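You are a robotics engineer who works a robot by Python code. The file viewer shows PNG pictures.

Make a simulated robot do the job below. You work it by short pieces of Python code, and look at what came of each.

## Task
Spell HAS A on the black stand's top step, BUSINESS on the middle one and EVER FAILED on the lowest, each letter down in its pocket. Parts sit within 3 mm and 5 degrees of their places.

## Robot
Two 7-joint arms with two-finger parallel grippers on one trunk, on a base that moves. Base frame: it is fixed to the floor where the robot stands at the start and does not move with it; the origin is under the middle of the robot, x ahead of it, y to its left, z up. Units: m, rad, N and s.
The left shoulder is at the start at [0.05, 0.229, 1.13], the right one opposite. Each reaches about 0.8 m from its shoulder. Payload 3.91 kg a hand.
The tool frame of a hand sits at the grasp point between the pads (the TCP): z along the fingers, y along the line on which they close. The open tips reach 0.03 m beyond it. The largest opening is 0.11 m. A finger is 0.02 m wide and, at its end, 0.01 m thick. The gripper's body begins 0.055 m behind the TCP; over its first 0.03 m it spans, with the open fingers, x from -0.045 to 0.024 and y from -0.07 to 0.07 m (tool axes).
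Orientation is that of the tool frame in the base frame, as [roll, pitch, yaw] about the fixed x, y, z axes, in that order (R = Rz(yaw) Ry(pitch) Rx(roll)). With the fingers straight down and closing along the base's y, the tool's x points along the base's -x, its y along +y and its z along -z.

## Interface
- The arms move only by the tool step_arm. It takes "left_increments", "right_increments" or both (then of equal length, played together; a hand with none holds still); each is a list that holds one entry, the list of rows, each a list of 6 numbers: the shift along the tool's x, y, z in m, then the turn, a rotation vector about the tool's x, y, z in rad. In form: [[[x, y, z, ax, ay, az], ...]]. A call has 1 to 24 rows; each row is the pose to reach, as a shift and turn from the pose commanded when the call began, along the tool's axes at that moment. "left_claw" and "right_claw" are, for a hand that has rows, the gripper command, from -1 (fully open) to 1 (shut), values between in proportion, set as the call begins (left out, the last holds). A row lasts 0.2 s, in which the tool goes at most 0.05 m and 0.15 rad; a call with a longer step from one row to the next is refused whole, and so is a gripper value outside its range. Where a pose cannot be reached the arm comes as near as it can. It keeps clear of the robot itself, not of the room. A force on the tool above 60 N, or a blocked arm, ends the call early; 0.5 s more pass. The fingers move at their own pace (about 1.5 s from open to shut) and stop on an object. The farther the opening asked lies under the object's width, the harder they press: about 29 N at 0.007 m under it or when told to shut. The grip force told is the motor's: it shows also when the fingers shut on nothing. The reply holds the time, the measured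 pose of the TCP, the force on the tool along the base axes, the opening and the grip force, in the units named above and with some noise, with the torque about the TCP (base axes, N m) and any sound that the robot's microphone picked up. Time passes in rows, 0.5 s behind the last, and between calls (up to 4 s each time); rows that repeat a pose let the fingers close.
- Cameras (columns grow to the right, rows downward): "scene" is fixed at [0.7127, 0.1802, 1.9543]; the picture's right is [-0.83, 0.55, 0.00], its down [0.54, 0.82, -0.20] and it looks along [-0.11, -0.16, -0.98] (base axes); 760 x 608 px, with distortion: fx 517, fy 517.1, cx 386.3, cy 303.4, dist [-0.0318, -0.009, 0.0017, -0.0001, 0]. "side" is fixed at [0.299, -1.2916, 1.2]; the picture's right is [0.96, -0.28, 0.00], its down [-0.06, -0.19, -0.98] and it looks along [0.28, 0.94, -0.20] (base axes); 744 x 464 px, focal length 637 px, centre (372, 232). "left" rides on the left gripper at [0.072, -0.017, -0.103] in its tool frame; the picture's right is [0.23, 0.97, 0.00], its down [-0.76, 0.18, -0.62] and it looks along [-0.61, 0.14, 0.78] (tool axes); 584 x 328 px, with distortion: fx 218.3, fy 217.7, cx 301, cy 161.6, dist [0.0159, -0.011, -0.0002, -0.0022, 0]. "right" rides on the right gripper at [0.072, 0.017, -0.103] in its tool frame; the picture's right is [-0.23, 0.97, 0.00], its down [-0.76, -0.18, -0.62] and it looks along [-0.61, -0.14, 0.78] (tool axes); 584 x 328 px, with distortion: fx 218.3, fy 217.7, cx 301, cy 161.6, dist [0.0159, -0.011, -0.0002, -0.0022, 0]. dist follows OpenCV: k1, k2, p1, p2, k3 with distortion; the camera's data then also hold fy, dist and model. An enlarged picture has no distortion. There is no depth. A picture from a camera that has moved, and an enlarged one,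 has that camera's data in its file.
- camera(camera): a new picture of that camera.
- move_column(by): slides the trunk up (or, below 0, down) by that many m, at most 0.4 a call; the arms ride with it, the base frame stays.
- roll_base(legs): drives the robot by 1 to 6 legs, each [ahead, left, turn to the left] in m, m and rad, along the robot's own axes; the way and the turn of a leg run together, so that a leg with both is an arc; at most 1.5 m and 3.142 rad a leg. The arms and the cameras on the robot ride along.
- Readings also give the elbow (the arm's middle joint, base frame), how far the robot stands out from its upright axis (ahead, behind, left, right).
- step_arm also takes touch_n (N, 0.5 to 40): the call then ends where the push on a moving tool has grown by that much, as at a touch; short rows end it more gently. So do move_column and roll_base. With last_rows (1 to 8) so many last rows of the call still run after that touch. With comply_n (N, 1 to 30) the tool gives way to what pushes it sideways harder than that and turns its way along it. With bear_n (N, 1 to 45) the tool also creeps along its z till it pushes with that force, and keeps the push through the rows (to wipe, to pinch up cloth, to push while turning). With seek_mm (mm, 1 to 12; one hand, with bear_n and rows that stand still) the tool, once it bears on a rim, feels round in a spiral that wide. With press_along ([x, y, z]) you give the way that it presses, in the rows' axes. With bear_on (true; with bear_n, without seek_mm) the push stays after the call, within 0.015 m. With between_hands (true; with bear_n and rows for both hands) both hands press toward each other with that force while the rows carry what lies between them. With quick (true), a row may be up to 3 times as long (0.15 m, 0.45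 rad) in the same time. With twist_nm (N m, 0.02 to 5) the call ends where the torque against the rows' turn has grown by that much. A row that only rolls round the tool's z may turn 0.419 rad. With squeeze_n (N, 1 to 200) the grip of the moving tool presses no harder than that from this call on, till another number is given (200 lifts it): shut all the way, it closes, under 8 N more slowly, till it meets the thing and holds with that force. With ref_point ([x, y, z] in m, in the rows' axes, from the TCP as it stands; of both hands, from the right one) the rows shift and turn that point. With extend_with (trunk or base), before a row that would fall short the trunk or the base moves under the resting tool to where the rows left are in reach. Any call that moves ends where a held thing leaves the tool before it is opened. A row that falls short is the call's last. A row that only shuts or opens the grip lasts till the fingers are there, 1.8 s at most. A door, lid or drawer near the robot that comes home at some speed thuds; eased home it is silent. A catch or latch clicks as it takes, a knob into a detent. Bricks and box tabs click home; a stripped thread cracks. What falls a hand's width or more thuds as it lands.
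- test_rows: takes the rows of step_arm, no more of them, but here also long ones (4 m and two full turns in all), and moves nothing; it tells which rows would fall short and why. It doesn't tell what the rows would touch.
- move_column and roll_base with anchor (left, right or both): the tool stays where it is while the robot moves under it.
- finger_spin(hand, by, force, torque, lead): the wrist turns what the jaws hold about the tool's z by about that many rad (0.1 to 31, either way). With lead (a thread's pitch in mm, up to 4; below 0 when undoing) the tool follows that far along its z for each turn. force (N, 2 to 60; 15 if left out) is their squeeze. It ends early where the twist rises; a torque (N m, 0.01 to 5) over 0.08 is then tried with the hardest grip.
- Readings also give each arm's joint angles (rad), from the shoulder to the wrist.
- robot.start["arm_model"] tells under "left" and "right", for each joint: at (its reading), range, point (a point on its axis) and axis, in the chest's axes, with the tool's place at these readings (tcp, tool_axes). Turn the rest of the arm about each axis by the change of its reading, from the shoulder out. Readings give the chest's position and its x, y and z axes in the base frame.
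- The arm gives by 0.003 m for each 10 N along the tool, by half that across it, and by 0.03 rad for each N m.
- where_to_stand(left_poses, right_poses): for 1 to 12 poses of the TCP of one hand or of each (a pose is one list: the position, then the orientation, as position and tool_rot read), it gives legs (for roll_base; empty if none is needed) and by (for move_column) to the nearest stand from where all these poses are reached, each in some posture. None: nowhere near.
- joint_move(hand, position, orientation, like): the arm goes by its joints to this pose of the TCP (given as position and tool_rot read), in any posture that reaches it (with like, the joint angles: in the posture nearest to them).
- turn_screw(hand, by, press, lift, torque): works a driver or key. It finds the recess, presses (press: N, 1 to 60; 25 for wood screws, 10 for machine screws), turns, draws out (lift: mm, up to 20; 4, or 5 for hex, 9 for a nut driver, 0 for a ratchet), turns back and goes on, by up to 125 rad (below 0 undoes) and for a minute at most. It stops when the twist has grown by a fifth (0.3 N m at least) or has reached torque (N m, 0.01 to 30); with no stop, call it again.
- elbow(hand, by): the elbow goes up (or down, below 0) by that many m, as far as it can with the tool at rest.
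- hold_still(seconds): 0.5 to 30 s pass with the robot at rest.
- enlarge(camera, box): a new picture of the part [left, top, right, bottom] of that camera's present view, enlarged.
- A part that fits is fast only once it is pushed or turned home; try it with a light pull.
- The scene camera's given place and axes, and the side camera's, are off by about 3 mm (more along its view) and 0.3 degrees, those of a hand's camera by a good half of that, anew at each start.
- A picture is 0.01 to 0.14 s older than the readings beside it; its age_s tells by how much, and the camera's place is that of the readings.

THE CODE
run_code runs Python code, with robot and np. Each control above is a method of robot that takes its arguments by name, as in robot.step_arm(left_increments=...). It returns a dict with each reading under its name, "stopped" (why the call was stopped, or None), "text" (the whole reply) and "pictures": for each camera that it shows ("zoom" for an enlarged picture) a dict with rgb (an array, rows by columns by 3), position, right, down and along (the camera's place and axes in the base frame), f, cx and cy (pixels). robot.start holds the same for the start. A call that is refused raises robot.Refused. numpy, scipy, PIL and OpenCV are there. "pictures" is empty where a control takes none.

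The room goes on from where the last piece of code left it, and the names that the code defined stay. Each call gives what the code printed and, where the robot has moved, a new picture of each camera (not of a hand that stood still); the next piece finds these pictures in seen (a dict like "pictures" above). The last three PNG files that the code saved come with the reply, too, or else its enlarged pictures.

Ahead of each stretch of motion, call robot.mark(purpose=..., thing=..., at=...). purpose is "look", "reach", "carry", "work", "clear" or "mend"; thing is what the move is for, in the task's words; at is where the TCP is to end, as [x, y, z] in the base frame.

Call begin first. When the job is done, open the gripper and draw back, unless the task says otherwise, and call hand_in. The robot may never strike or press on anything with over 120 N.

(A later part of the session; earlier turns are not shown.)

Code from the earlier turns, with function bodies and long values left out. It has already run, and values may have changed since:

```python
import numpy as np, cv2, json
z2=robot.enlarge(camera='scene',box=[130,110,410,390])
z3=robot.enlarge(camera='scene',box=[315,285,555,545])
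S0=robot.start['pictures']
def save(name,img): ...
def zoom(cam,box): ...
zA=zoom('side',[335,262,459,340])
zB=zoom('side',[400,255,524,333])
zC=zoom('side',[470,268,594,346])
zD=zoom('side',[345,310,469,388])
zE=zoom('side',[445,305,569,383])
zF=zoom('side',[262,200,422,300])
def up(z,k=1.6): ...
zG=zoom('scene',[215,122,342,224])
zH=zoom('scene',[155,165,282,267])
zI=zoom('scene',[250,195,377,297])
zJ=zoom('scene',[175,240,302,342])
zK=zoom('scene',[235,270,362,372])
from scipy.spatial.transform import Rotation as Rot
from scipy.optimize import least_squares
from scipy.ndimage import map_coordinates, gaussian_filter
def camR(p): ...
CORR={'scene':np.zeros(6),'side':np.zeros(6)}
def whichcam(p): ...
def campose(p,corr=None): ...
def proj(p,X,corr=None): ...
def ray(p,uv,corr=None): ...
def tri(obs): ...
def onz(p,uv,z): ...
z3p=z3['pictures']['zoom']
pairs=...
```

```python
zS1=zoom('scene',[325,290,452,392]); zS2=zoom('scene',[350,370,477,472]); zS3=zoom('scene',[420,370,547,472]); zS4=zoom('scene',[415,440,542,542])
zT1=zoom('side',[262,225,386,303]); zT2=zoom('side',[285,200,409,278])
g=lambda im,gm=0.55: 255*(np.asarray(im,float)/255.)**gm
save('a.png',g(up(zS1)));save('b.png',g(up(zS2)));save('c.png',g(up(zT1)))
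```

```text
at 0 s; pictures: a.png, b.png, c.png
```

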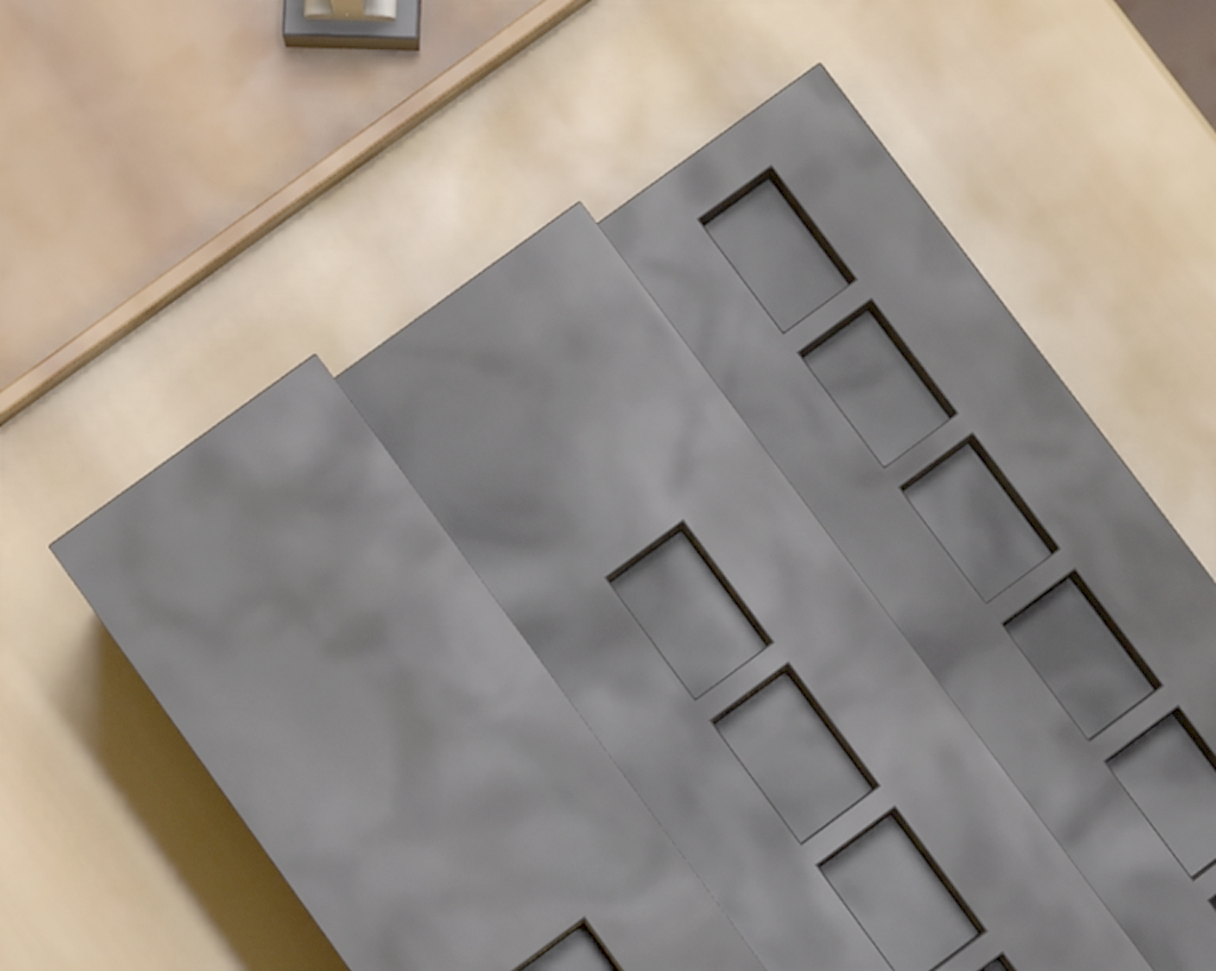

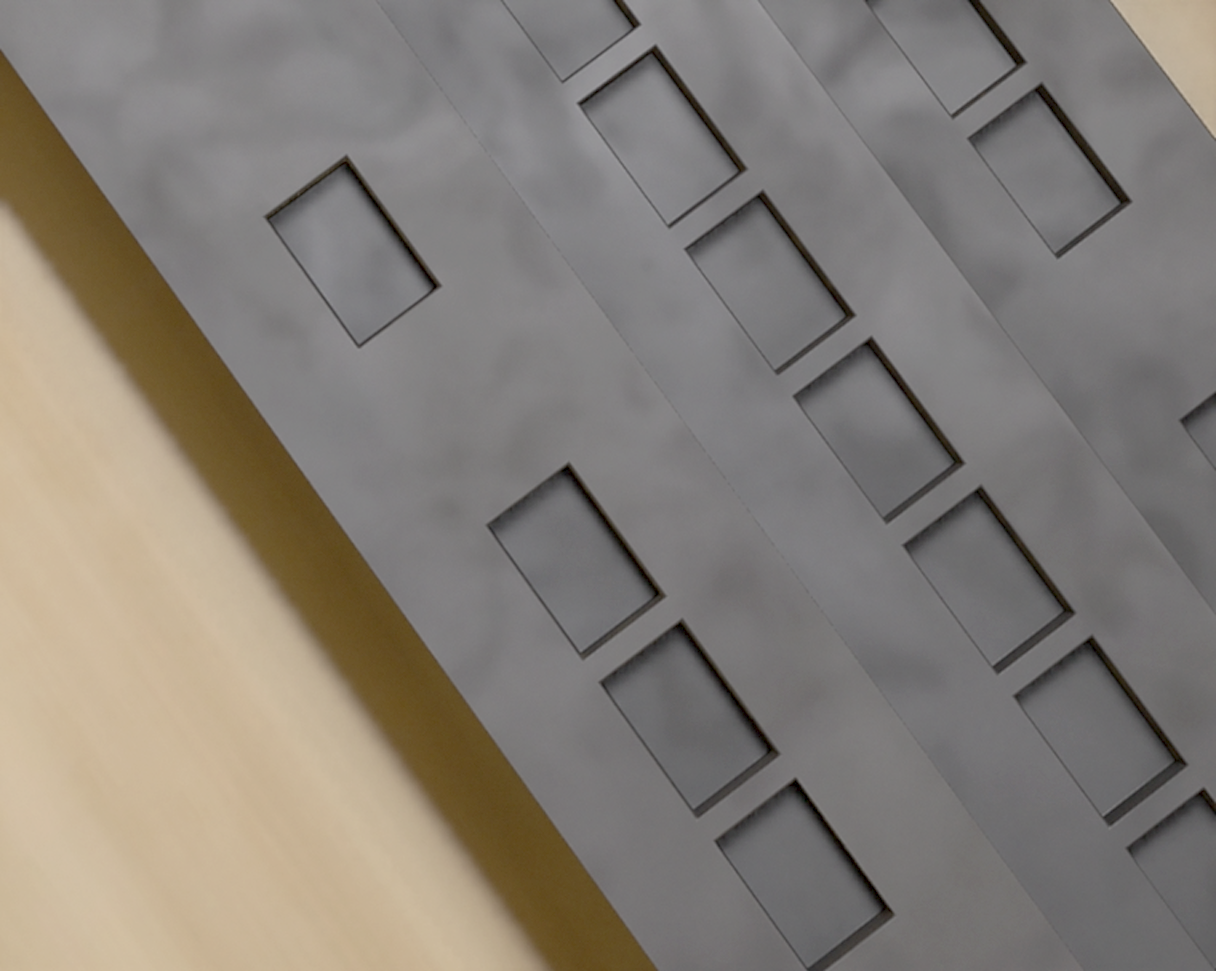

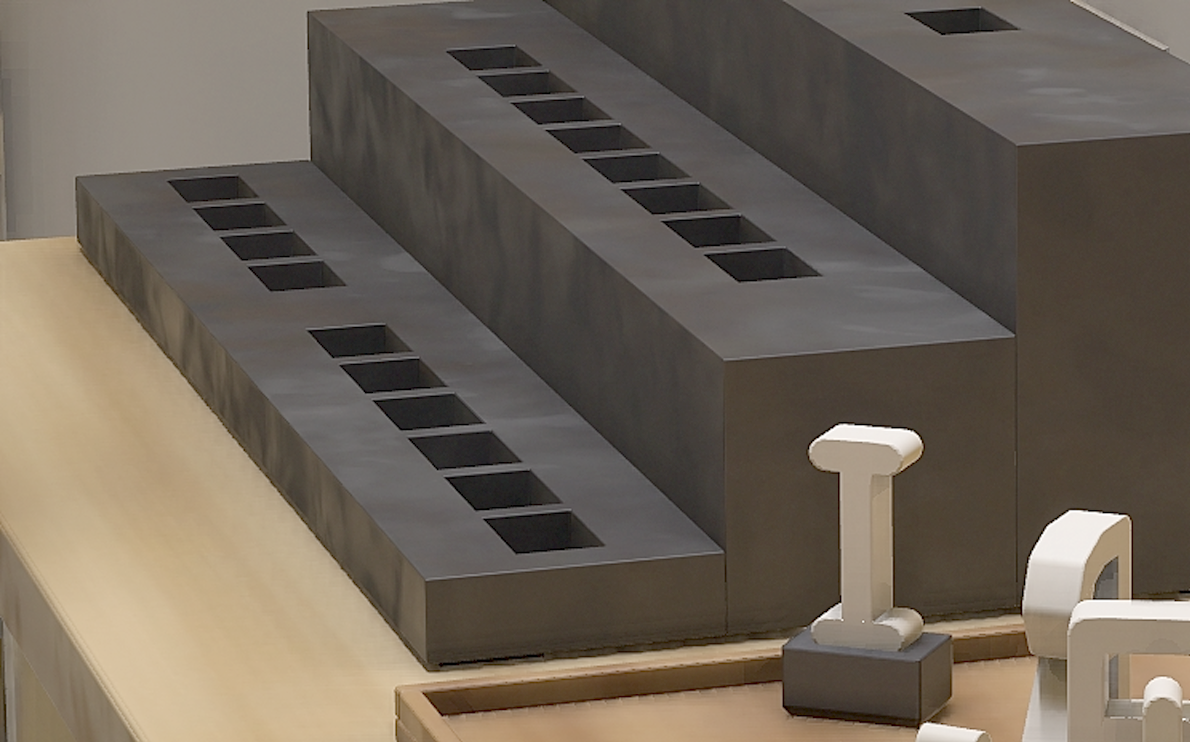

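```python
def Rz(a): c,s=np.cos(a),np.sin(a); return np.array([[c,-s,0],[s,c,0],[0,0,1.]])
SLOTS={0:[5,4,3,2,0,-1,-2,-3,-4,-5],1:[3.5,2.5,1.5,.5,-.5,-1.5,-2.5,-3.5],2:[2,1,0,-2]}
WORDS={0:'EVERFAILED',1:'BUSINESS',2:'HASA'}
# ox,oy,oz,yaw,L,D,H,pitch,pw,pd,pu,h0
ST=np.array([0.6285,0.2365,0.8632,0.043,0.45,0.07,0.045,0.038,0.032,0.021,0.0,0.02])
def stand_pt(st,loc): return np.asarray(loc)@Rz(st[3]).T+st[:3]
def stand_edges(st):
    ox,oy,oz,yaw,L,D,H,pitch,pw,pd,pu,h0=st; E=[]
    for s in range(3):
        u0=(s-1)*D; z=(s-1)*H
        E.append((f'front{s}',[u0-D/2,-L/2,z],[u0-D/2,L/2,z]))
        E.append((f'near{s}',[u0-D/2,-L/2,z],[u0+D/2,-L/2,z]))
        E.append((f'far{s}',[u0-D/2,L/2,z],[u0+D/2,L/2,z]))
        E.append((f'vfar{s}',[u0-D/2,L/2,z],[u0-D/2,L/2,z-(H if s else h0)]))
        for i in SLOTS[s]:
            c=[[u0+pu+a*pd/2,i*pitch+b*pw/2,z] for a,b in((-1,-1),(1,-1),(1,1),(-1,1))]
            for k in range(4): E.append((f'p{s}_{i}_{k}',c[k],c[(k+1)%4]))
    E.append(('back',[1.5*D,-L/2,H],[1.5*D,L/2,H]))
    E.append(('vback',[1.5*D,-L/2,H],[1.5*D,-L/2,-H-h0]))
    return [(n,stand_pt(st,a),stand_pt(st,b)) for n,a,b in E]
def draw(p,edges,k=1.6,gm=0.55,col=(255,0,0),img=None):
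    im=np.ascontiguousarray(np.clip(g(up(p,k),gm),0,255).astype(np.uint8)) if img is None else img
    for e in edges:
        a,b=e[-2],e[-1]
        n=6 if 'dist' in p else 2
        P=a+np.linspace(0,1,n)[:,None]*(b-a)
        R,c=campose(p)
        if ((P-c)@R[2]).min()<0.01: continue
        q=proj(p,P)*k-0.5
        if np.abs(q).max()>20000: continue
        cv2.polylines(im,[np.round(q*16).astype(np.int32)],False,col,1,cv2.LINE_AA,4)
    return im
# manual corners
def sc(s,a,b,st):  # step corner
    return stand_pt(st,[(s-1)*st[5]+a*st[5]/2,b*st[4]/2,(s-1)*st[6]])
def pc(s,i,a,b,st):
    return stand_pt(st,[(s-1)*st[5]+st[10]+a*st[9]/2,i*st[7]+b*st[8]/2,(s-1)*st[6]])
MAN=[(zS1,(821,63),lambda st:sc(0,-1,-1,st)),(zS1,(580,202),lambda st:sc(1,-1,-1,st)),(zS1,(315,353),lambda st:sc(2,-1,-1,st)),(zS1,(49,546),lambda st:sc(2,1,-1,st)),
(zS1,(771,166),lambda st:pc(0,-5,-1,-1,st)),(zS1,(698,219),lambda st:pc(0,-5,1,-1,st)),(zS1,(857,280),lambda st:pc(0,-5,-1,1,st)),(zS1,(683,520),lambda st:pc(1,-3.5,-1,-1,st)),(zS1,(606,578),lambda st:pc(1,-3.5,1,-1,st)),
(zS2,(347,155),lambda st:pc(2,-2,-1,-1,st)),(zS2,(359,347),lambda st:pc(2,-2,1,1,st)),(zS2,(894,914),lambda st:pc(2,2,-1,1,st)),(zS2,(1187,764),lambda st:pc(1,2.5,-1,1,st)),
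(z3p,(618*1.6,418*1.6),lambda st:sc(0,-1,1,st)),(z3p,(451*1.6,588*1.6),lambda st:sc(2,1,1,st)),
(zT1,(426,579),lambda st:sc(0,-1,-1,st)),(zT1,(76,177),lambda st:sc(0,-1,1,st)),(zT1,(724,360),lambda st:sc(1,-1,-1,st)),(zT1,(308,12),lambda st:sc(1,-1,1,st)),(zT1,(1018,145),lambda st:sc(2,-1,-1,st)),
(zF,(1011,283),lambda st:sc(2,1,-1,st)),(zF,(415,67),lambda st:sc(2,-1,1,st)),(zF,(593,57),lambda st:sc(2,1,1,st)),(zT1,(605,546),lambda st:pc(0,-5,1,-1,st)),(zT1,(483,518),lambda st:pc(0,-5,-1,1,st))]
PRI=np.array([.002,.002,.004,.003,.003,.003])
def res(x):
    st=np.r_[x[:11],0.02]; C={'scene':x[11:17],'side':x[17:23]}
    r=[(proj(p,f(st),C[whichcam(p)])[0]-np.array(uv)/1.6)/0.8 for p,uv,f in MAN]
    return np.r_[np.ravel(r),C['scene']/PRI,C['side']/PRI]
o=least_squares(res,np.r_[ST[:11],np.zeros(12)],x_scale=0.001)
print(o.x[:11],o.x[11:17],o.x[17:]); print(np.round(o.fun[:-12],1))
ST[:11]=o.x[:11]; CORR['scene']=o.x[11:17].copy(); CORR['side']=o.x[17:].copy()
E=stand_edges(ST)
save('a.png',draw(zS3,E));save('b.png',draw(zF,E))
```

```text
[ 0.6281  0.239   0.8662  0.0447  0.4497  0.0701  0.0451  0.039   0.0334  0.0212 -0.0003] [-0.0003  0.0001  0.0002  0.0023 -0.0002 -0.0004] [-0.0003 -0.0001 -0.0002 -0.0022  0.0015  0.    ]
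[-0.3  0.3  0.2 -0.3  0.8  0.4 -0.8  0.2  0.2  0.4  0.5  0.  -0.2 -0.  -0.1  0.4 -0.1 -1.  -0.5  0.2 -0.  -0.3  0.4 -0.7 -0.4  0.4  0.5 -0.5  0.2  0.9 -0.
  0.3  0.5 -0.4  0.  -0.   0.  -0.6 -1.3 -0.1  1.2 -0.2  0.3  0.3 -1.   0.7  1.2  0.5 -0.9 -0.3]
at 0 s; pictures: a.png, b.png
```

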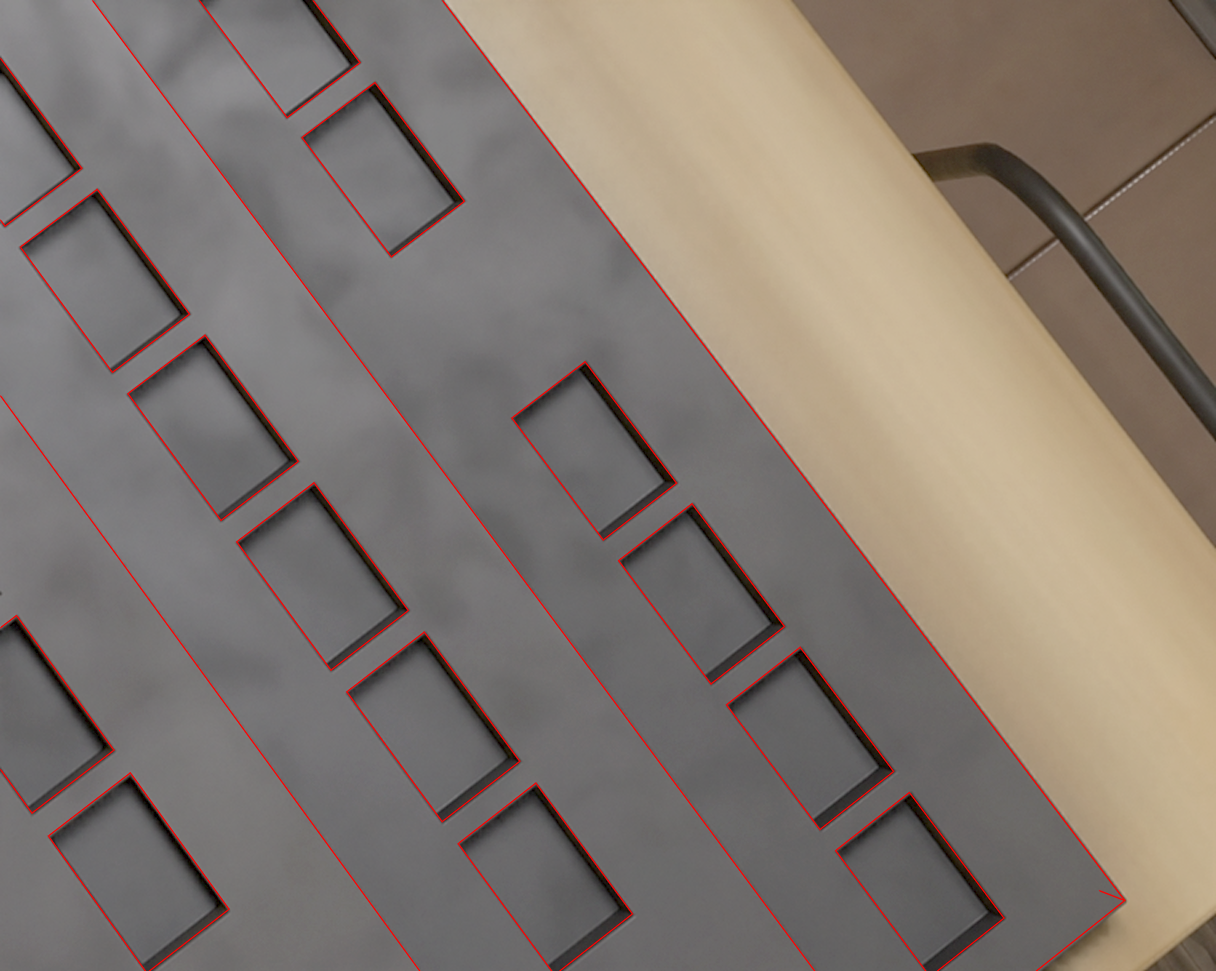

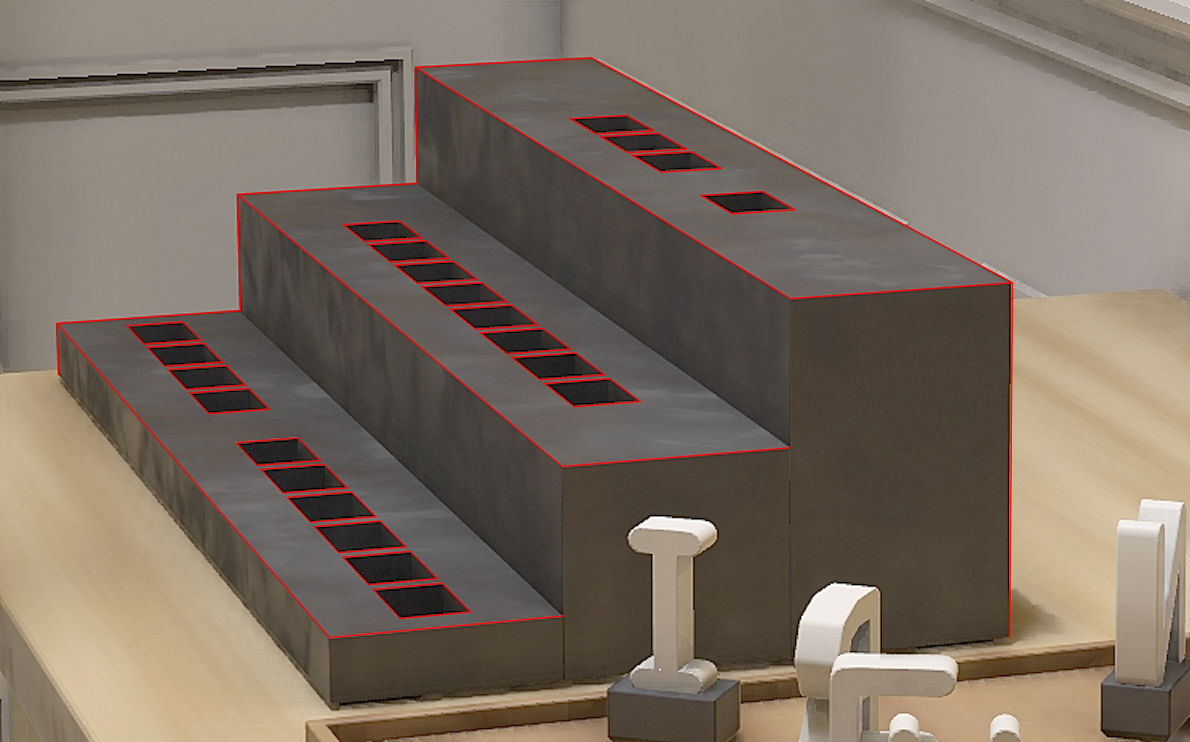

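```python
CL={ # three successive top corners of the foot (display px)
'A1':(zG,[(669,218),(769,289),(816,231)]),'S1':(zG,[(512,224),(528,335),(449,346)]),'A2':(zG,[(110,388),(207,459),(256,403)]),
'P':(zG,[(661,456),(753,537),(805,483)]),'E1':(zG,[(828,638),(886,688),(972,602)]),'L':(zG,[(1105,816),(1080,930),(1001,922)]),'S2':(zG,[(300,800),(293,869),(164,866)]),
'T':(zH,[(497,200),(523,314),(444,332)]),'U':(zH,[(421,529),(545,548),(563,479)]),'S3':(zH,[(259,771),(258,888),(178,892)]),'S4':(zH,[(804,785),(820,898),(740,910)]),
'H':(zI,[(505,333),(633,303),(618,232)]),'E2':(zI,[(615,507),(743,480),(729,406)]),'R':(zI,[(841,601),(829,728),(748,724)]),'I1':(zI,[(1134,863),(1130,938),(997,934)]),'E3':(zI,[(157,607),(175,728),(96,741)]),
'I2':(zJ,[(280,376),(299,447),(170,484)]),'D':(zJ,[(374,523),(371,651),(289,653)]),'F':(zJ,[(552,664),(629,764),(565,811)]),'V':(zJ,[(821,445),(859,565),(782,589)]),
'B':(zK,[(526,408),(488,538),(408,520)]),'N':(zK,[(725,340),(719,474),(635,472)]),'A3':(zK,[(601,604),(536,724),(462,688)]),'E4':(zK,[(355,714),(341,792),(207,783)])}
X,e=tri([(zI,np.array((1134,863))/1.6),(zA,np.array((87,300))/1.6)]);print(X,e)
ZF=X[2]
LET={}
for n,(p,c) in CL.items():
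    P=np.array([onz(p,np.array(q)/1.6,ZF) for q in c])
    a,b=P[1]-P[0],P[2]-P[1]; la,lb=np.linalg.norm(a),np.linalg.norm(b)
    d=a if la>lb else b
    LET[n]=np.array([*((P[0]+P[2])/2)[:2],np.arctan2(d[1],d[0])])
    print(n,LET[n][:2],round(np.degrees(LET[n][2]),1),round(max(la,lb),4),round(min(la,lb),4))
FOOT=[0.030,0.018,0.016]
def box_edges(c,yaw,dims,ztop):
    w,d,h=dims; R=Rz(yaw)
    T=[R@np.array([a*w/2,b*d/2,0])+[c[0],c[1],ztop] for a,b in((-1,-1),(1,-1),(1,1),(-1,1))]
    E=[]
    for k in range(4):
        E+=[(T[k],T[(k+1)%4]),(T[k],T[k]-[0,0,h]),(T[k]-[0,0,h],T[(k+1)%4]-[0,0,h])]
    return E
E=sum([box_edges(v,v[2],FOOT,ZF) for v in LET.values()],[])
save('a.png',draw(zD,E));save('b.png',draw(zB,E));save('c.png',draw(zH,E))
```

```text
[ 0.5975 -0.0639  0.8199] [np.float64(0.00017211097933863078), np.float64(0.00017211097933876837)]
A1 [ 0.56   -0.4548] 109.5 0.0327 0.0197
S1 [ 0.6241 -0.4775] 66.4 0.031 0.0201
A2 [ 0.7023 -0.4931] 109.4 0.0321 0.0191
P [ 0.5972 -0.399 ] 104.0 0.0325 0.0193
E1 [ 0.5836 -0.3413] -165.9 0.031 0.02
L [ 0.5869 -0.2644] 45.8 0.0303 0.0197
S2 [ 0.7514 -0.3852] -35.0 0.032 0.0181
T [ 0.7974 -0.4677] 72.1 0.0315 0.0199
U [ 0.8241 -0.4102] 137.3 0.0313 0.0182
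S3 [ 0.9213 -0.3739] 60.4 0.0297 0.0194
S4 [ 0.8112 -0.2958] 67.2 0.0291 0.0195
H [ 0.6342 -0.2629] 160.3 0.0319 0.0187
E2 [ 0.6353 -0.2104] 158.8 0.0315 0.0191
R [ 0.6384 -0.1504] 52.2 0.0316 0.0194
I1 [ 0.616  -0.0657] -35.4 0.0316 0.0183
E3 [ 0.7734 -0.2368] 67.1 0.0306 0.019
I2 [ 0.9183 -0.2795] -16.9 0.0314 0.0183
D [ 0.9163 -0.2321] 58.8 0.0309 0.0193
F [ 0.8897 -0.1713] 95.5 0.0308 0.0182
V [ 0.8149 -0.1853] 76.0 0.031 0.0189
B [ 0.797 -0.106] 42.3 0.0318 0.0193
N [ 0.7481 -0.0901] 55.5 0.032 0.0197
A3 [ 0.8069 -0.0611] 29.6 0.0314 0.0194
E4 [ 0.8677 -0.0728] -37.5 0.0312 0.0183
at 0 s; pictures: a.png, b.png, c.png
```

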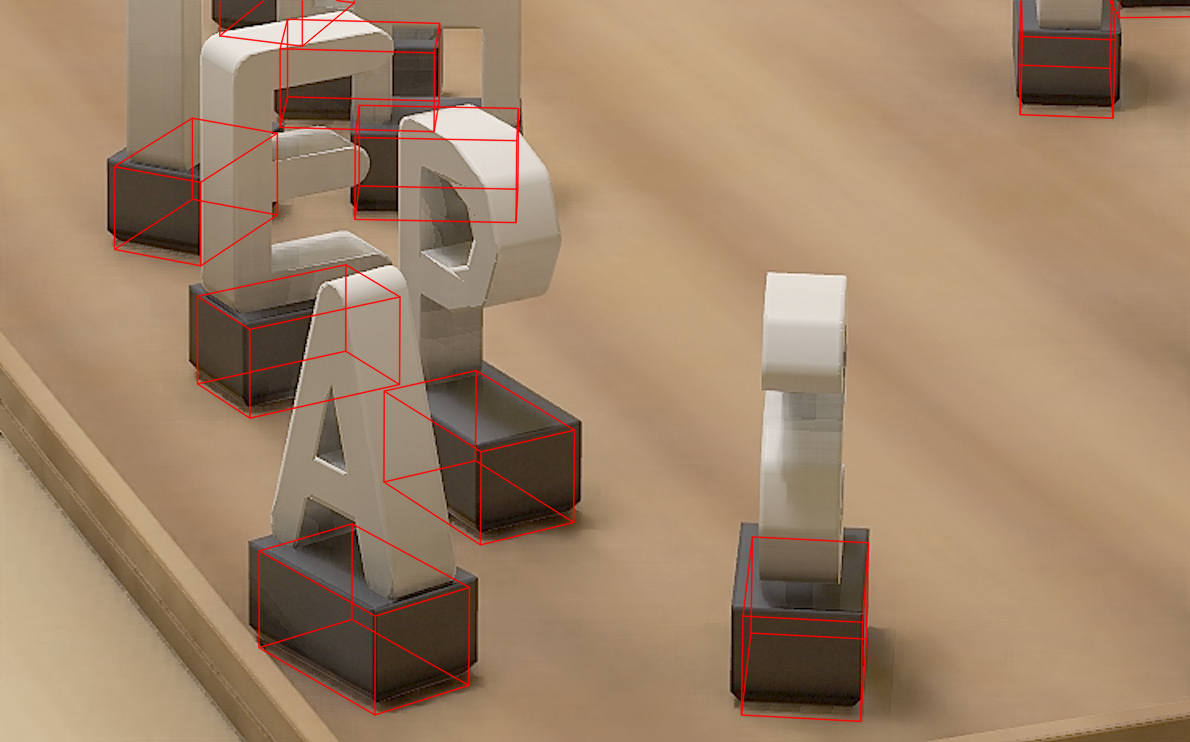

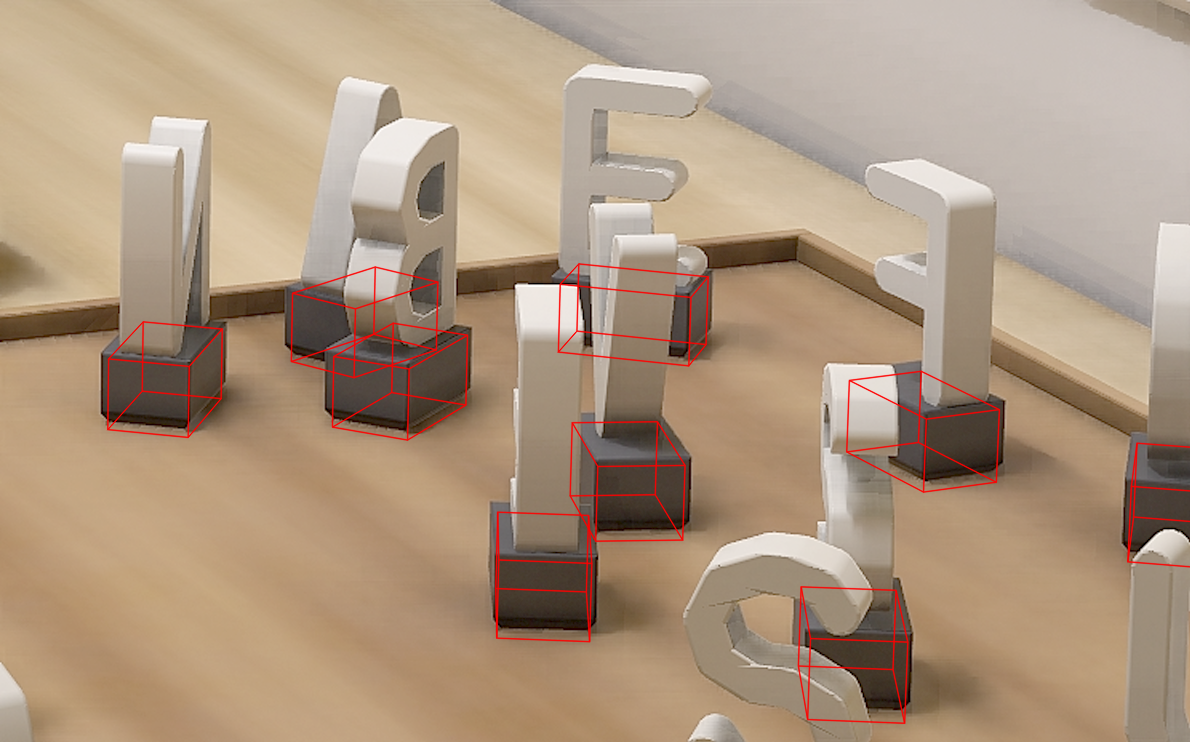

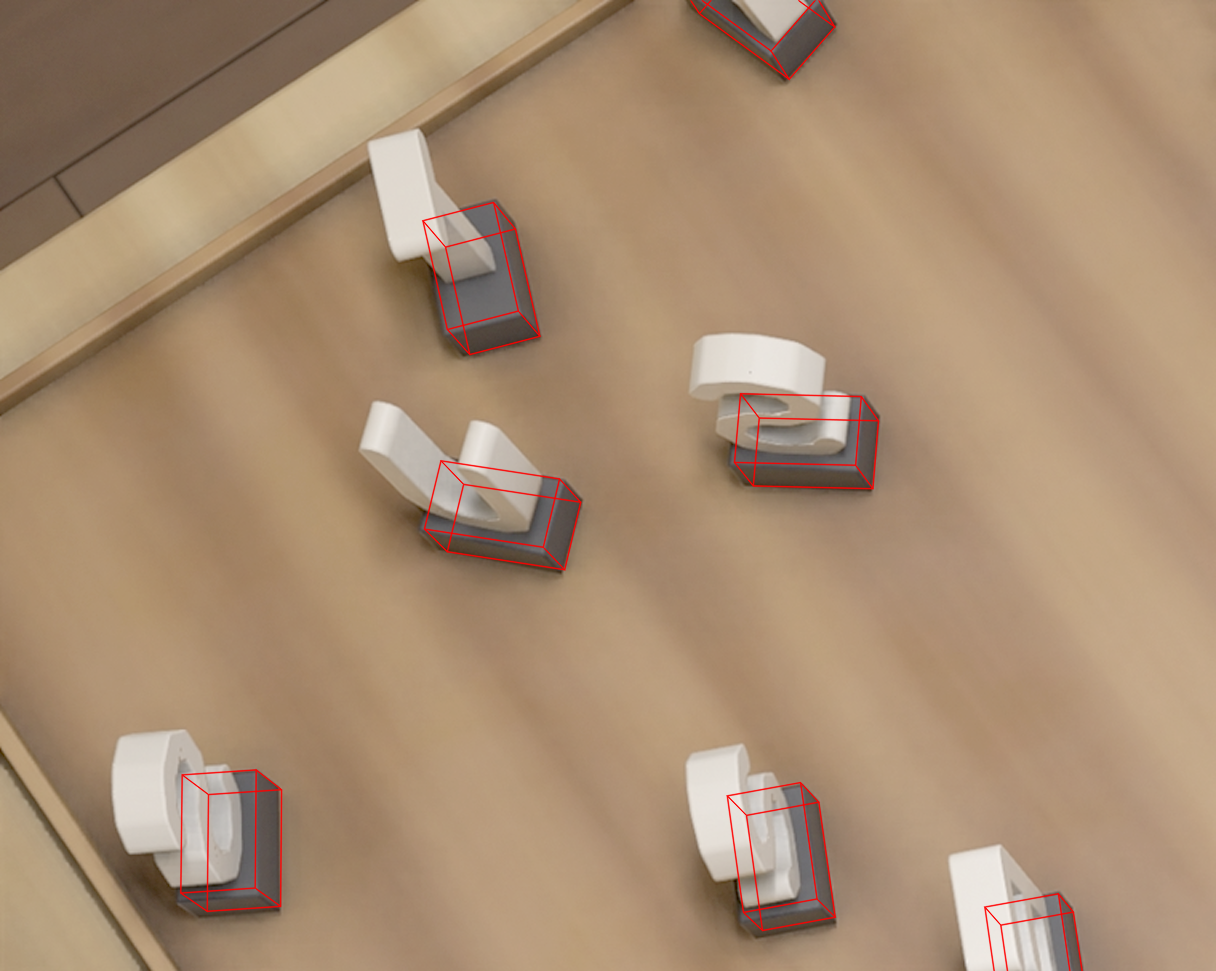

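```python
from scipy.spatial import ConvexHull
YAW0={'E1':14,'L':45.8,'S1':-113.6,'S2':-35,'S3':60.4,'S4':-112.8,'E2':-21,'R':-127.8,'E3':67,'D':-121,'F':95.5,'B':-137.7,'N':-124.5,'E4':-37.5,'P':-76}
for n,a in YAW0.items(): LET[n][2]=np.radians(a)
def foot_local(fd):
    w,d,h,ch=fd; V=[]
    for a,b in((-1,-1),(1,-1),(1,1),(-1,1)):
        V+=[[a*w/2,b*d/2,0],[a*w/2,b*d/2,-h+ch],[a*(w/2-ch),b*(d/2-ch),-h]]
    return np.array(V)
def foot_verts(l,zf,fd): return foot_local(fd)@Rz(l[2]).T+[l[0],l[1],zf]
def prep(p):
    if '_f' not in p: p['_f']=np.stack([gaussian_filter(p['rgb'][...,i].astype(float),0.6) for i in range(3)],-1)
    return p['_f']
def samp(p,uv):
    f=prep(p); sh=uv.shape[:-1]; u=uv.reshape(-1,2)
    return np.stack([map_coordinates(f[...,i],[u[:,1]-.5,u[:,0]-.5],order=1,mode='nearest') for i in range(3)],-1).reshape(*sh,3)
def foot_obs(p,V,w=6):
    q=proj(p,V); Hh,Ww=p['rgb'].shape[:2]
    if q[:,0].max()<0 or q[:,0].min()>Ww or q[:,1].max()<0 or q[:,1].min()>Hh: return []
    hv=ConvexHull(q).vertices; cen=q.mean(0); out=[]
    ts=np.arange(-w-3,w+3.01,0.25)
    for i,j in zip(hv,np.roll(hv,-1)):
        d=q[j]-q[i]; Ln=np.linalg.norm(d)
        if Ln<10: continue
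        nrm=np.array([d[1],-d[0]])/Ln
        if nrm@(q[i]-cen)<0: nrm=-nrm
        for s in np.arange(3,Ln-3,3.)/Ln:
            m=q[i]+s*d
            if not(10<m[0]<Ww-10 and 10<m[1]<Hh-10): continue
            c=samp(p,m+ts[:,None]*nrm)
            sig=np.sqrt(c[:,0]); gr=np.gradient(sig)
            k=12+np.argmax(gr[12:-12])
            ci,co=c[k-10],c[k+10]
            if ci.max()>85 or ci[0]-ci[2]>14: continue
            if not(co[0]>ci[0]+22 and co[0]>1.55*co[2]): continue
            ww=np.clip(gr[k-6:k+7]-0.4*gr[k],0,None); t=(ww*ts[k-6:k+7]).sum()/ww.sum()
            out.append((i,j,m+t*nrm,nrm))
    return out
def edge_res(q,ob):
    I,J,M,N=ob
    d=q[J]-q[I]; n=np.c_[d[:,1],-d[:,0]]; n/=np.linalg.norm(n,axis=1)[:,None]; n*=np.sign((n*N).sum(1))[:,None]
    return ((M-q[I])*n).sum(1)
def pack(o): return tuple(np.array(x) for x in zip(*o))
PICS=[zG,zH,zI,zJ,zK,zA,zB,zC,zD,zE]
FD=np.array([0.032,0.020,0.016,0.0015]); ZF=0.8213
names=list(LET)
for it in range(3):
    OB=[]
    for p in PICS:
        for k,n in enumerate(names):
            o=foot_obs(p,foot_verts(LET[n],ZF,FD),w=6 if it<1 else 3)
            if len(o)>2: OB.append((p,k,pack(o)))
    def res2(x):
        r=[res(x[:23])]; C={'scene':x[11:17],'side':x[17:23]}; zf=x[23]; fd=x[24:28]; Ls=x[28:].reshape(-1,3)
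        for p,k,ob in OB:
            r.append(edge_res(proj(p,foot_verts(Ls[k],zf,fd),C[whichcam(p)]),ob)/1.5)
        return np.concatenate(r)
    x0=np.r_[ST[:11],CORR['scene'],CORR['side'],ZF,FD,np.ravel([LET[n] for n in names])]
    o=least_squares(res2,x0,x_scale=np.r_[[.001]*28,[.001,.001,.05]*24],loss='soft_l1',f_scale=1.0,max_nfev=12)
    x=o.x; ST[:11]=x[:11]; CORR['scene']=x[11:17].copy(); CORR['side']=x[17:23].copy(); ZF=x[23]; FD=x[24:28].copy()
    for k,n in enumerate(names): LET[n]=x[28+3*k:31+3*k].copy()
    print(it,len(o.fun),np.sqrt(np.mean(o.fun**2)),ZF,FD,ST,CORR)
for k,n in enumerate(names): print(n,LET[n][:2],round(np.degrees(LET[n][2]),1),sum(len(ob[0]) for p,kk,ob in OB if kk==k and whichcam(p)=='scene'),sum(len(ob[0]) for p,kk,ob in OB if kk==k and whichcam(p)=='side'))
E=sum([box_edges(v,v[2],FD[:3],ZF) for v in LET.values()],[])
save('a.png',draw(zD,E));save('b.png',draw(zB,E));save('c.png',draw(zH,E))
```

```text
0 2078 0.6673040618600045 0.8212423828755288 [0.0319 0.0198 0.0161 0.0021] [ 0.6277  0.2387  0.8663  0.0445  0.4497  0.07    0.045   0.039   0.0334  0.0212 -0.0004  0.02  ] {'scene': array([-0.0001,  0.0001,  0.0004,  0.0018, -0.0004, -0.0007]), 'side': array([-0.0002, -0.0001, -0.0003, -0.0021,  0.0017, -0.001 ])}
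1 2007 0.3561337078461626 0.8210854840433165 [0.0319 0.0198 0.0162 0.0021] [ 0.6283  0.2388  0.8661  0.0441  0.4497  0.07    0.045   0.039   0.0334  0.0212 -0.0004  0.02  ] {'scene': array([ 0.    ,  0.0001,  0.0004,  0.0022,  0.    , -0.0011]), 'side': array([-0.    , -0.0001, -0.0003, -0.002 ,  0.0015, -0.0013])}
2 2007 0.35211873525287707 0.8211074989258951 [0.0319 0.0198 0.0161 0.0021] [ 0.6281  0.2388  0.8661  0.0442  0.4497  0.07    0.045   0.039   0.0334  0.0212 -0.0004  0.02  ] {'scene': array([-0.    ,  0.0001,  0.0004,  0.0021, -0.0001, -0.0011]), 'side': array([-0.    , -0.0001, -0.0003, -0.002 ,  0.0016, -0.0012])}
A1 [ 0.5599 -0.4544] 110.5 22 36
S1 [ 0.6236 -0.4763] -113.3 16 76
A2 [ 0.7021 -0.4923] 108.3 50 62
P [ 0.5973 -0.3983] -76.6 29 33
E1 [ 0.5834 -0.3408] 12.7 34 4
L [ 0.587  -0.2642] 45.3 54 53
S2 [ 0.7513 -0.3848] -36.5 43 49
T [ 0.7972 -0.4669] 72.4 31 29
U [ 0.8238 -0.4098] 134.8 23 60
S3 [ 0.9217 -0.373 ] 61.5 73 65
S4 [ 0.8117 -0.2944] -112.5 61 71
H [ 0.6341 -0.2629] 161.3 22 34
E2 [ 0.6351 -0.2086] -16.7 12 38
R [ 0.6382 -0.1503] -128.4 7 15
I1 [ 0.6161 -0.0652] -35.0 0 38
E3 [ 0.7737 -0.2362] 68.1 18 164
I2 [ 0.9183 -0.2786] -15.3 59 91
D [ 0.9162 -0.2317] -121.2 36 72
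F [ 0.8899 -0.1706] 96.7 13 67
V [ 0.8152 -0.1846] 76.9 23 68
B [ 0.7967 -0.1058] -138.3 3 64
N [ 0.7479 -0.09  ] -125.1 6 60
A3 [ 0.8067 -0.0609] 30.2 4 37
E4 [ 0.8672 -0.073 ] -40.8 16 4
at 0 s; pictures: a.png, b.png, c.png
```

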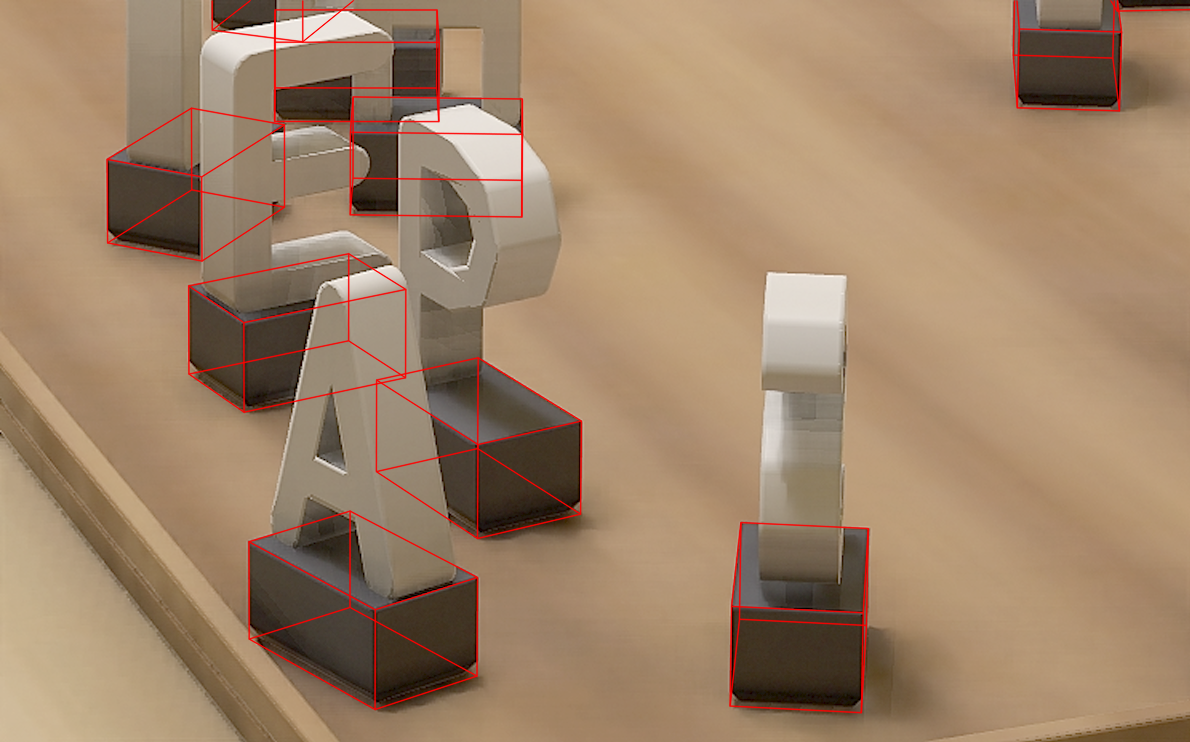

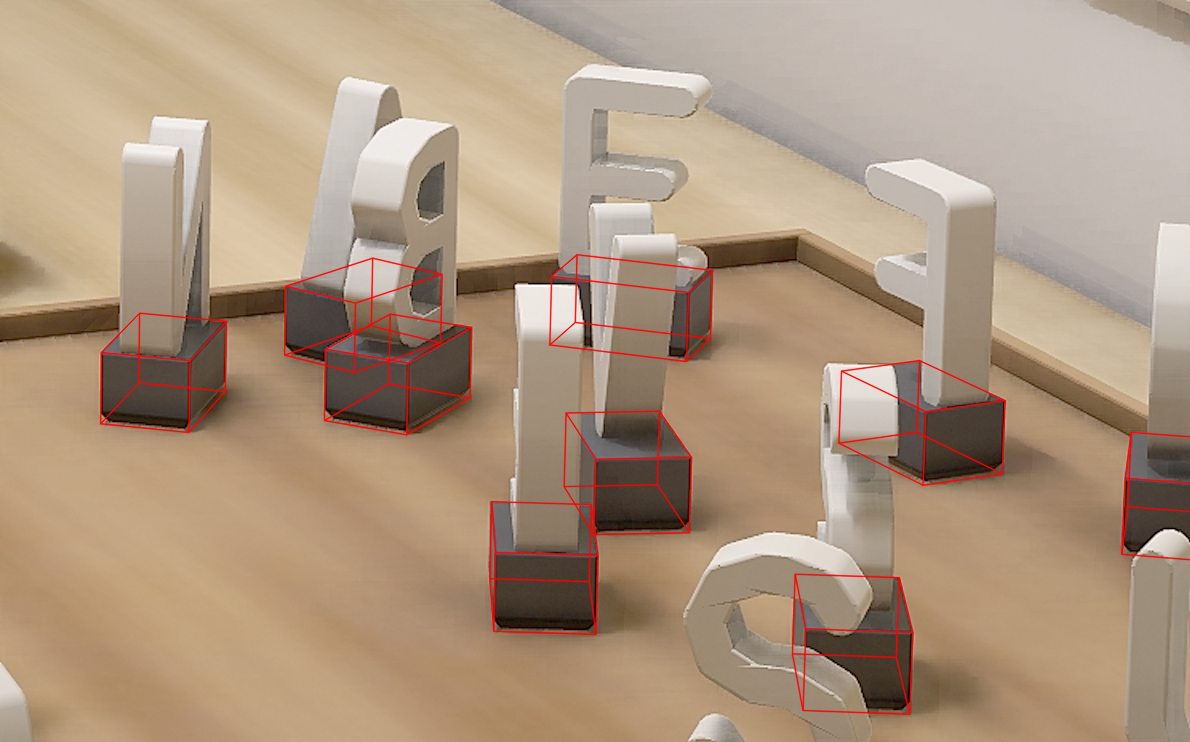

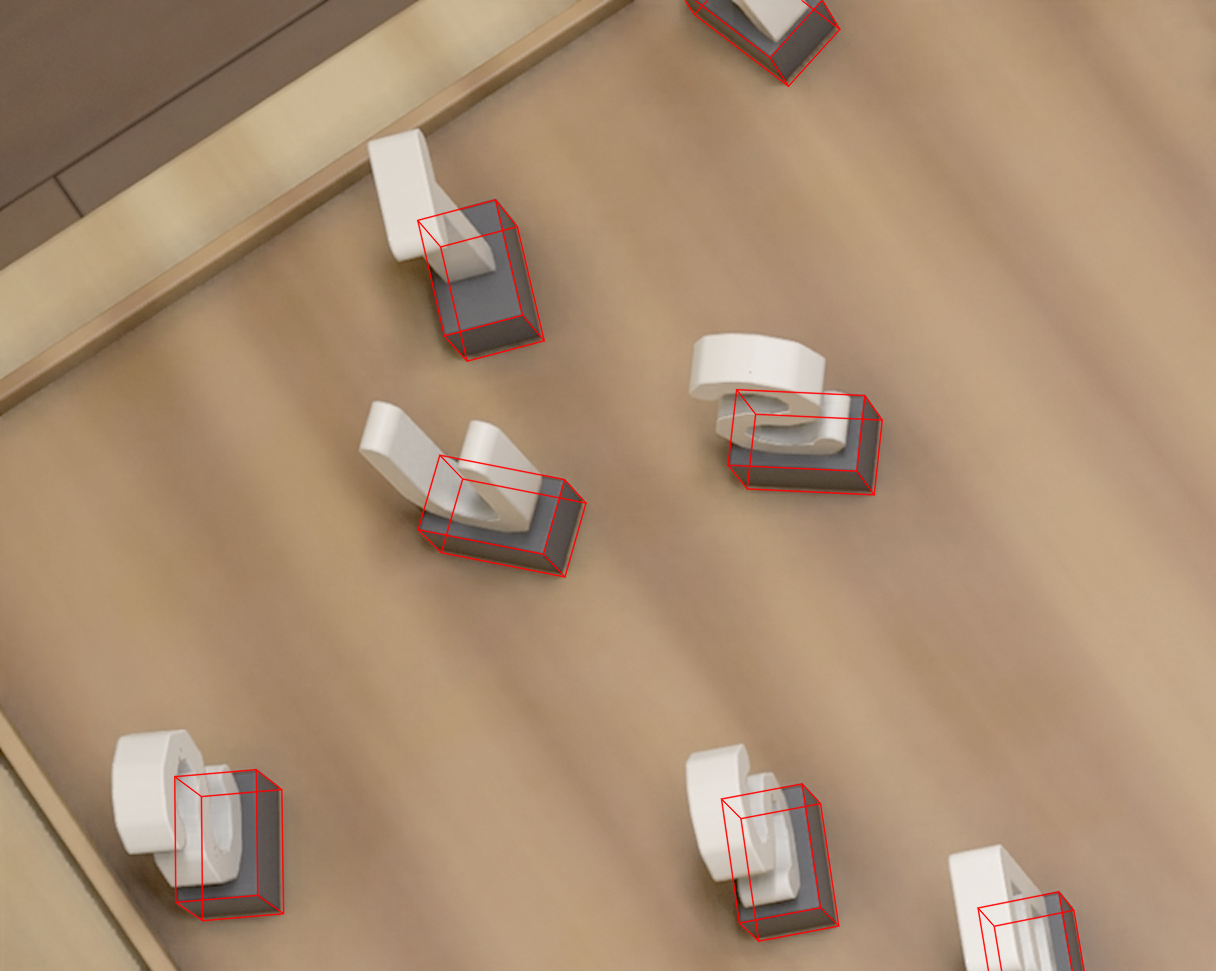

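```python
def foot_obs(p,V,w=6):
    q=proj(p,V); Hh,Ww=p['rgb'].shape[:2]
    if q[:,0].max()<0 or q[:,0].min()>Ww or q[:,1].max()<0 or q[:,1].min()>Hh: return []
    hv=ConvexHull(q).vertices; cen=q.mean(0); out=[]
    ts=np.arange(-w-3,w+3.01,0.25); sc_=whichcam(p)=='scene'
    for i,j in zip(hv,np.roll(hv,-1)):
        d=q[j]-q[i]; Ln=np.linalg.norm(d)
        if Ln<10: continue
        nrm=np.array([d[1],-d[0]])/Ln
        if nrm@(q[i]-cen)<0: nrm=-nrm
        for s in np.arange(3,Ln-3,2.5)/Ln:
            m=q[i]+s*d
            if not(10<m[0]<Ww-10 and 10<m[1]<Hh-10): continue
            c=samp(p,m+ts[:,None]*nrm)
            sig=np.sqrt(c[:,0]); gr=np.gradient(sig)
            k=12+np.argmax(gr[12:-12])
            ci,co=c[k-10],c[k+10]
            if ci.max()>90 or ci[0]-ci[2]>(24 if sc_ else 14): continue
            if not(co[0]>ci[0]+20 and co[0]>(1.35 if sc_ else 1.5)*co[2]): continue
            ww=np.clip(gr[k-6:k+7]-0.4*gr[k],0,None); t=(ww*ts[k-6:k+7]).sum()/ww.sum()
            out.append((i,j,m+t*nrm,nrm))
    return out
for it in range(2):
    OB=[]
    for p in PICS:
        for k,n in enumerate(names):
            o=foot_obs(p,foot_verts(LET[n],ZF,FD),w=4 if it<1 else 3)
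            if len(o)>2: OB.append((p,k,pack(o)))
    x0=np.r_[ST[:11],CORR['scene'],CORR['side'],ZF,FD,np.ravel([LET[n] for n in names])]
    o=least_squares(res2,x0,x_scale=np.r_[[.001]*28,[.001,.001,.05]*24],loss='soft_l1',f_scale=1.0,max_nfev=12)
    x=o.x; ST[:11]=x[:11]; CORR['scene']=x[11:17].copy(); CORR['side']=x[17:23].copy(); ZF=x[23]; FD=x[24:28].copy()
    for k,n in enumerate(names): LET[n]=x[28+3*k:31+3*k].copy()
    print(it,len(o.fun),np.sqrt(np.mean(o.fun**2)),ZF,FD,ST,CORR)
for k,n in enumerate(names): print(n,LET[n][:2],round(np.degrees(LET[n][2]),1),sum(len(ob[0]) for p,kk,ob in OB if kk==k and whichcam(p)=='scene'),sum(len(ob[0]) for p,kk,ob in OB if kk==k and whichcam(p)=='side'))
def rect(p,n,yoff):
    l=LET[n]; xs=np.arange(-0.02,0.02,0.000125); zs=np.arange(0.06,-0.005,-0.000125)
    Xg,Zg=np.meshgrid(xs,zs); P=np.stack([Xg,np.full_like(Xg,yoff),Zg],-1).reshape(-1,3)@Rz(l[2]).T+[l[0],l[1],ZF]
    im=samp(p,proj(p,P).reshape(*Xg.shape,2)); im=np.ascontiguousarray(g(im,0.7).astype(np.uint8))
    for k in range(0,320,40): im[:,k]=im[:,k]*0.6+np.array([100,0,0])
    for k in range(0,520,40): im[k]=im[k]*0.6+np.array([100,0,0])
    return im
def facing(p,n):
    l=LET[n]; return np.sign(Rz(l[2])[:2,1]@(p['position'][:2]-l[:2]))
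T=0.007
ims=[rect(p,n,T*facing(p,n)) for p,n in((zD,'A1'),(zD,'E1'),(zE,'S2'),(zE,'U'),(zA,'I1'),(zA,'H'),(zA,'B'),(zB,'F'))]
save('a.png',np.vstack([np.hstack(ims[:4]),np.hstack(ims[4:])]))
# thickness from the edge-on S1
l=LET['S1']; 
for uv in ((765,330),(847,330)):
    c,d=ray(zD,np.array(uv)/1.6); R=Rz(l[2]); cl=R.T@(c-[l[0],l[1],ZF]); dl=R.T@d; print(cl+dl*(0.012-cl[0])/dl[0])
```

```text
0 3627 0.5200116874539656 0.821219430990647 [0.032  0.0199 0.0161 0.0021] [ 0.6291  0.2379  0.8662  0.0437  0.4494  0.07    0.045   0.039   0.0334  0.0212 -0.0004  0.02  ] {'scene': array([ 0.0002,  0.0001,  0.0011,  0.0019,  0.0011, -0.0017]), 'side': array([ 0.0002, -0.0003, -0.0008, -0.0019,  0.0009, -0.0013])}
1 3628 0.45021610219979596 0.8212409970178315 [0.032  0.0199 0.0161 0.0021] [ 0.6293  0.2378  0.8662  0.0437  0.4493  0.0699  0.045   0.039   0.0334  0.0212 -0.0004  0.02  ] {'scene': array([ 0.0003,  0.0001,  0.0012,  0.002 ,  0.0013, -0.0019]), 'side': array([ 0.0002, -0.0003, -0.0008, -0.0019,  0.0008, -0.0013])}
A1 [ 0.5606 -0.4552] 110.1 57 46
S1 [ 0.6245 -0.4769] -113.3 67 102
A2 [ 0.7028 -0.4932] 108.0 69 79
P [ 0.598  -0.3991] -76.7 50 38
E1 [ 0.5843 -0.3415] 12.7 55 8
L [ 0.5878 -0.2649] 45.6 169 66
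S2 [ 0.7522 -0.3856] -35.9 130 58
T [ 0.7981 -0.468 ] 71.6 73 39
U [ 0.8245 -0.4108] 134.9 57 69
S3 [ 0.9224 -0.3741] 61.4 114 80
S4 [ 0.8125 -0.2954] -112.7 120 88
H [ 0.635  -0.2637] 161.6 44 40
E2 [ 0.6358 -0.2112] -19.3 43 42
R [ 0.6391 -0.1513] -128.1 80 20
I1 [ 0.6172 -0.0662] -35.5 71 46
E3 [ 0.7745 -0.2372] 68.0 170 201
I2 [ 0.9191 -0.2797] -15.6 76 115
D [ 0.9171 -0.2328] -121.1 45 88
F [ 0.8907 -0.1716] 96.6 99 78
V [ 0.816  -0.1856] 77.0 152 85
B [ 0.7978 -0.1066] -138.2 85 76
N [ 0.7488 -0.091 ] -124.9 44 75
A3 [ 0.8081 -0.0616] 30.3 79 42
E4 [ 0.8681 -0.074 ] -40.8 32 4
[ 0.012  -0.0057  0.0427]
[0.012  0.0066 0.0433]
at 0 s; pictures: a.png
```

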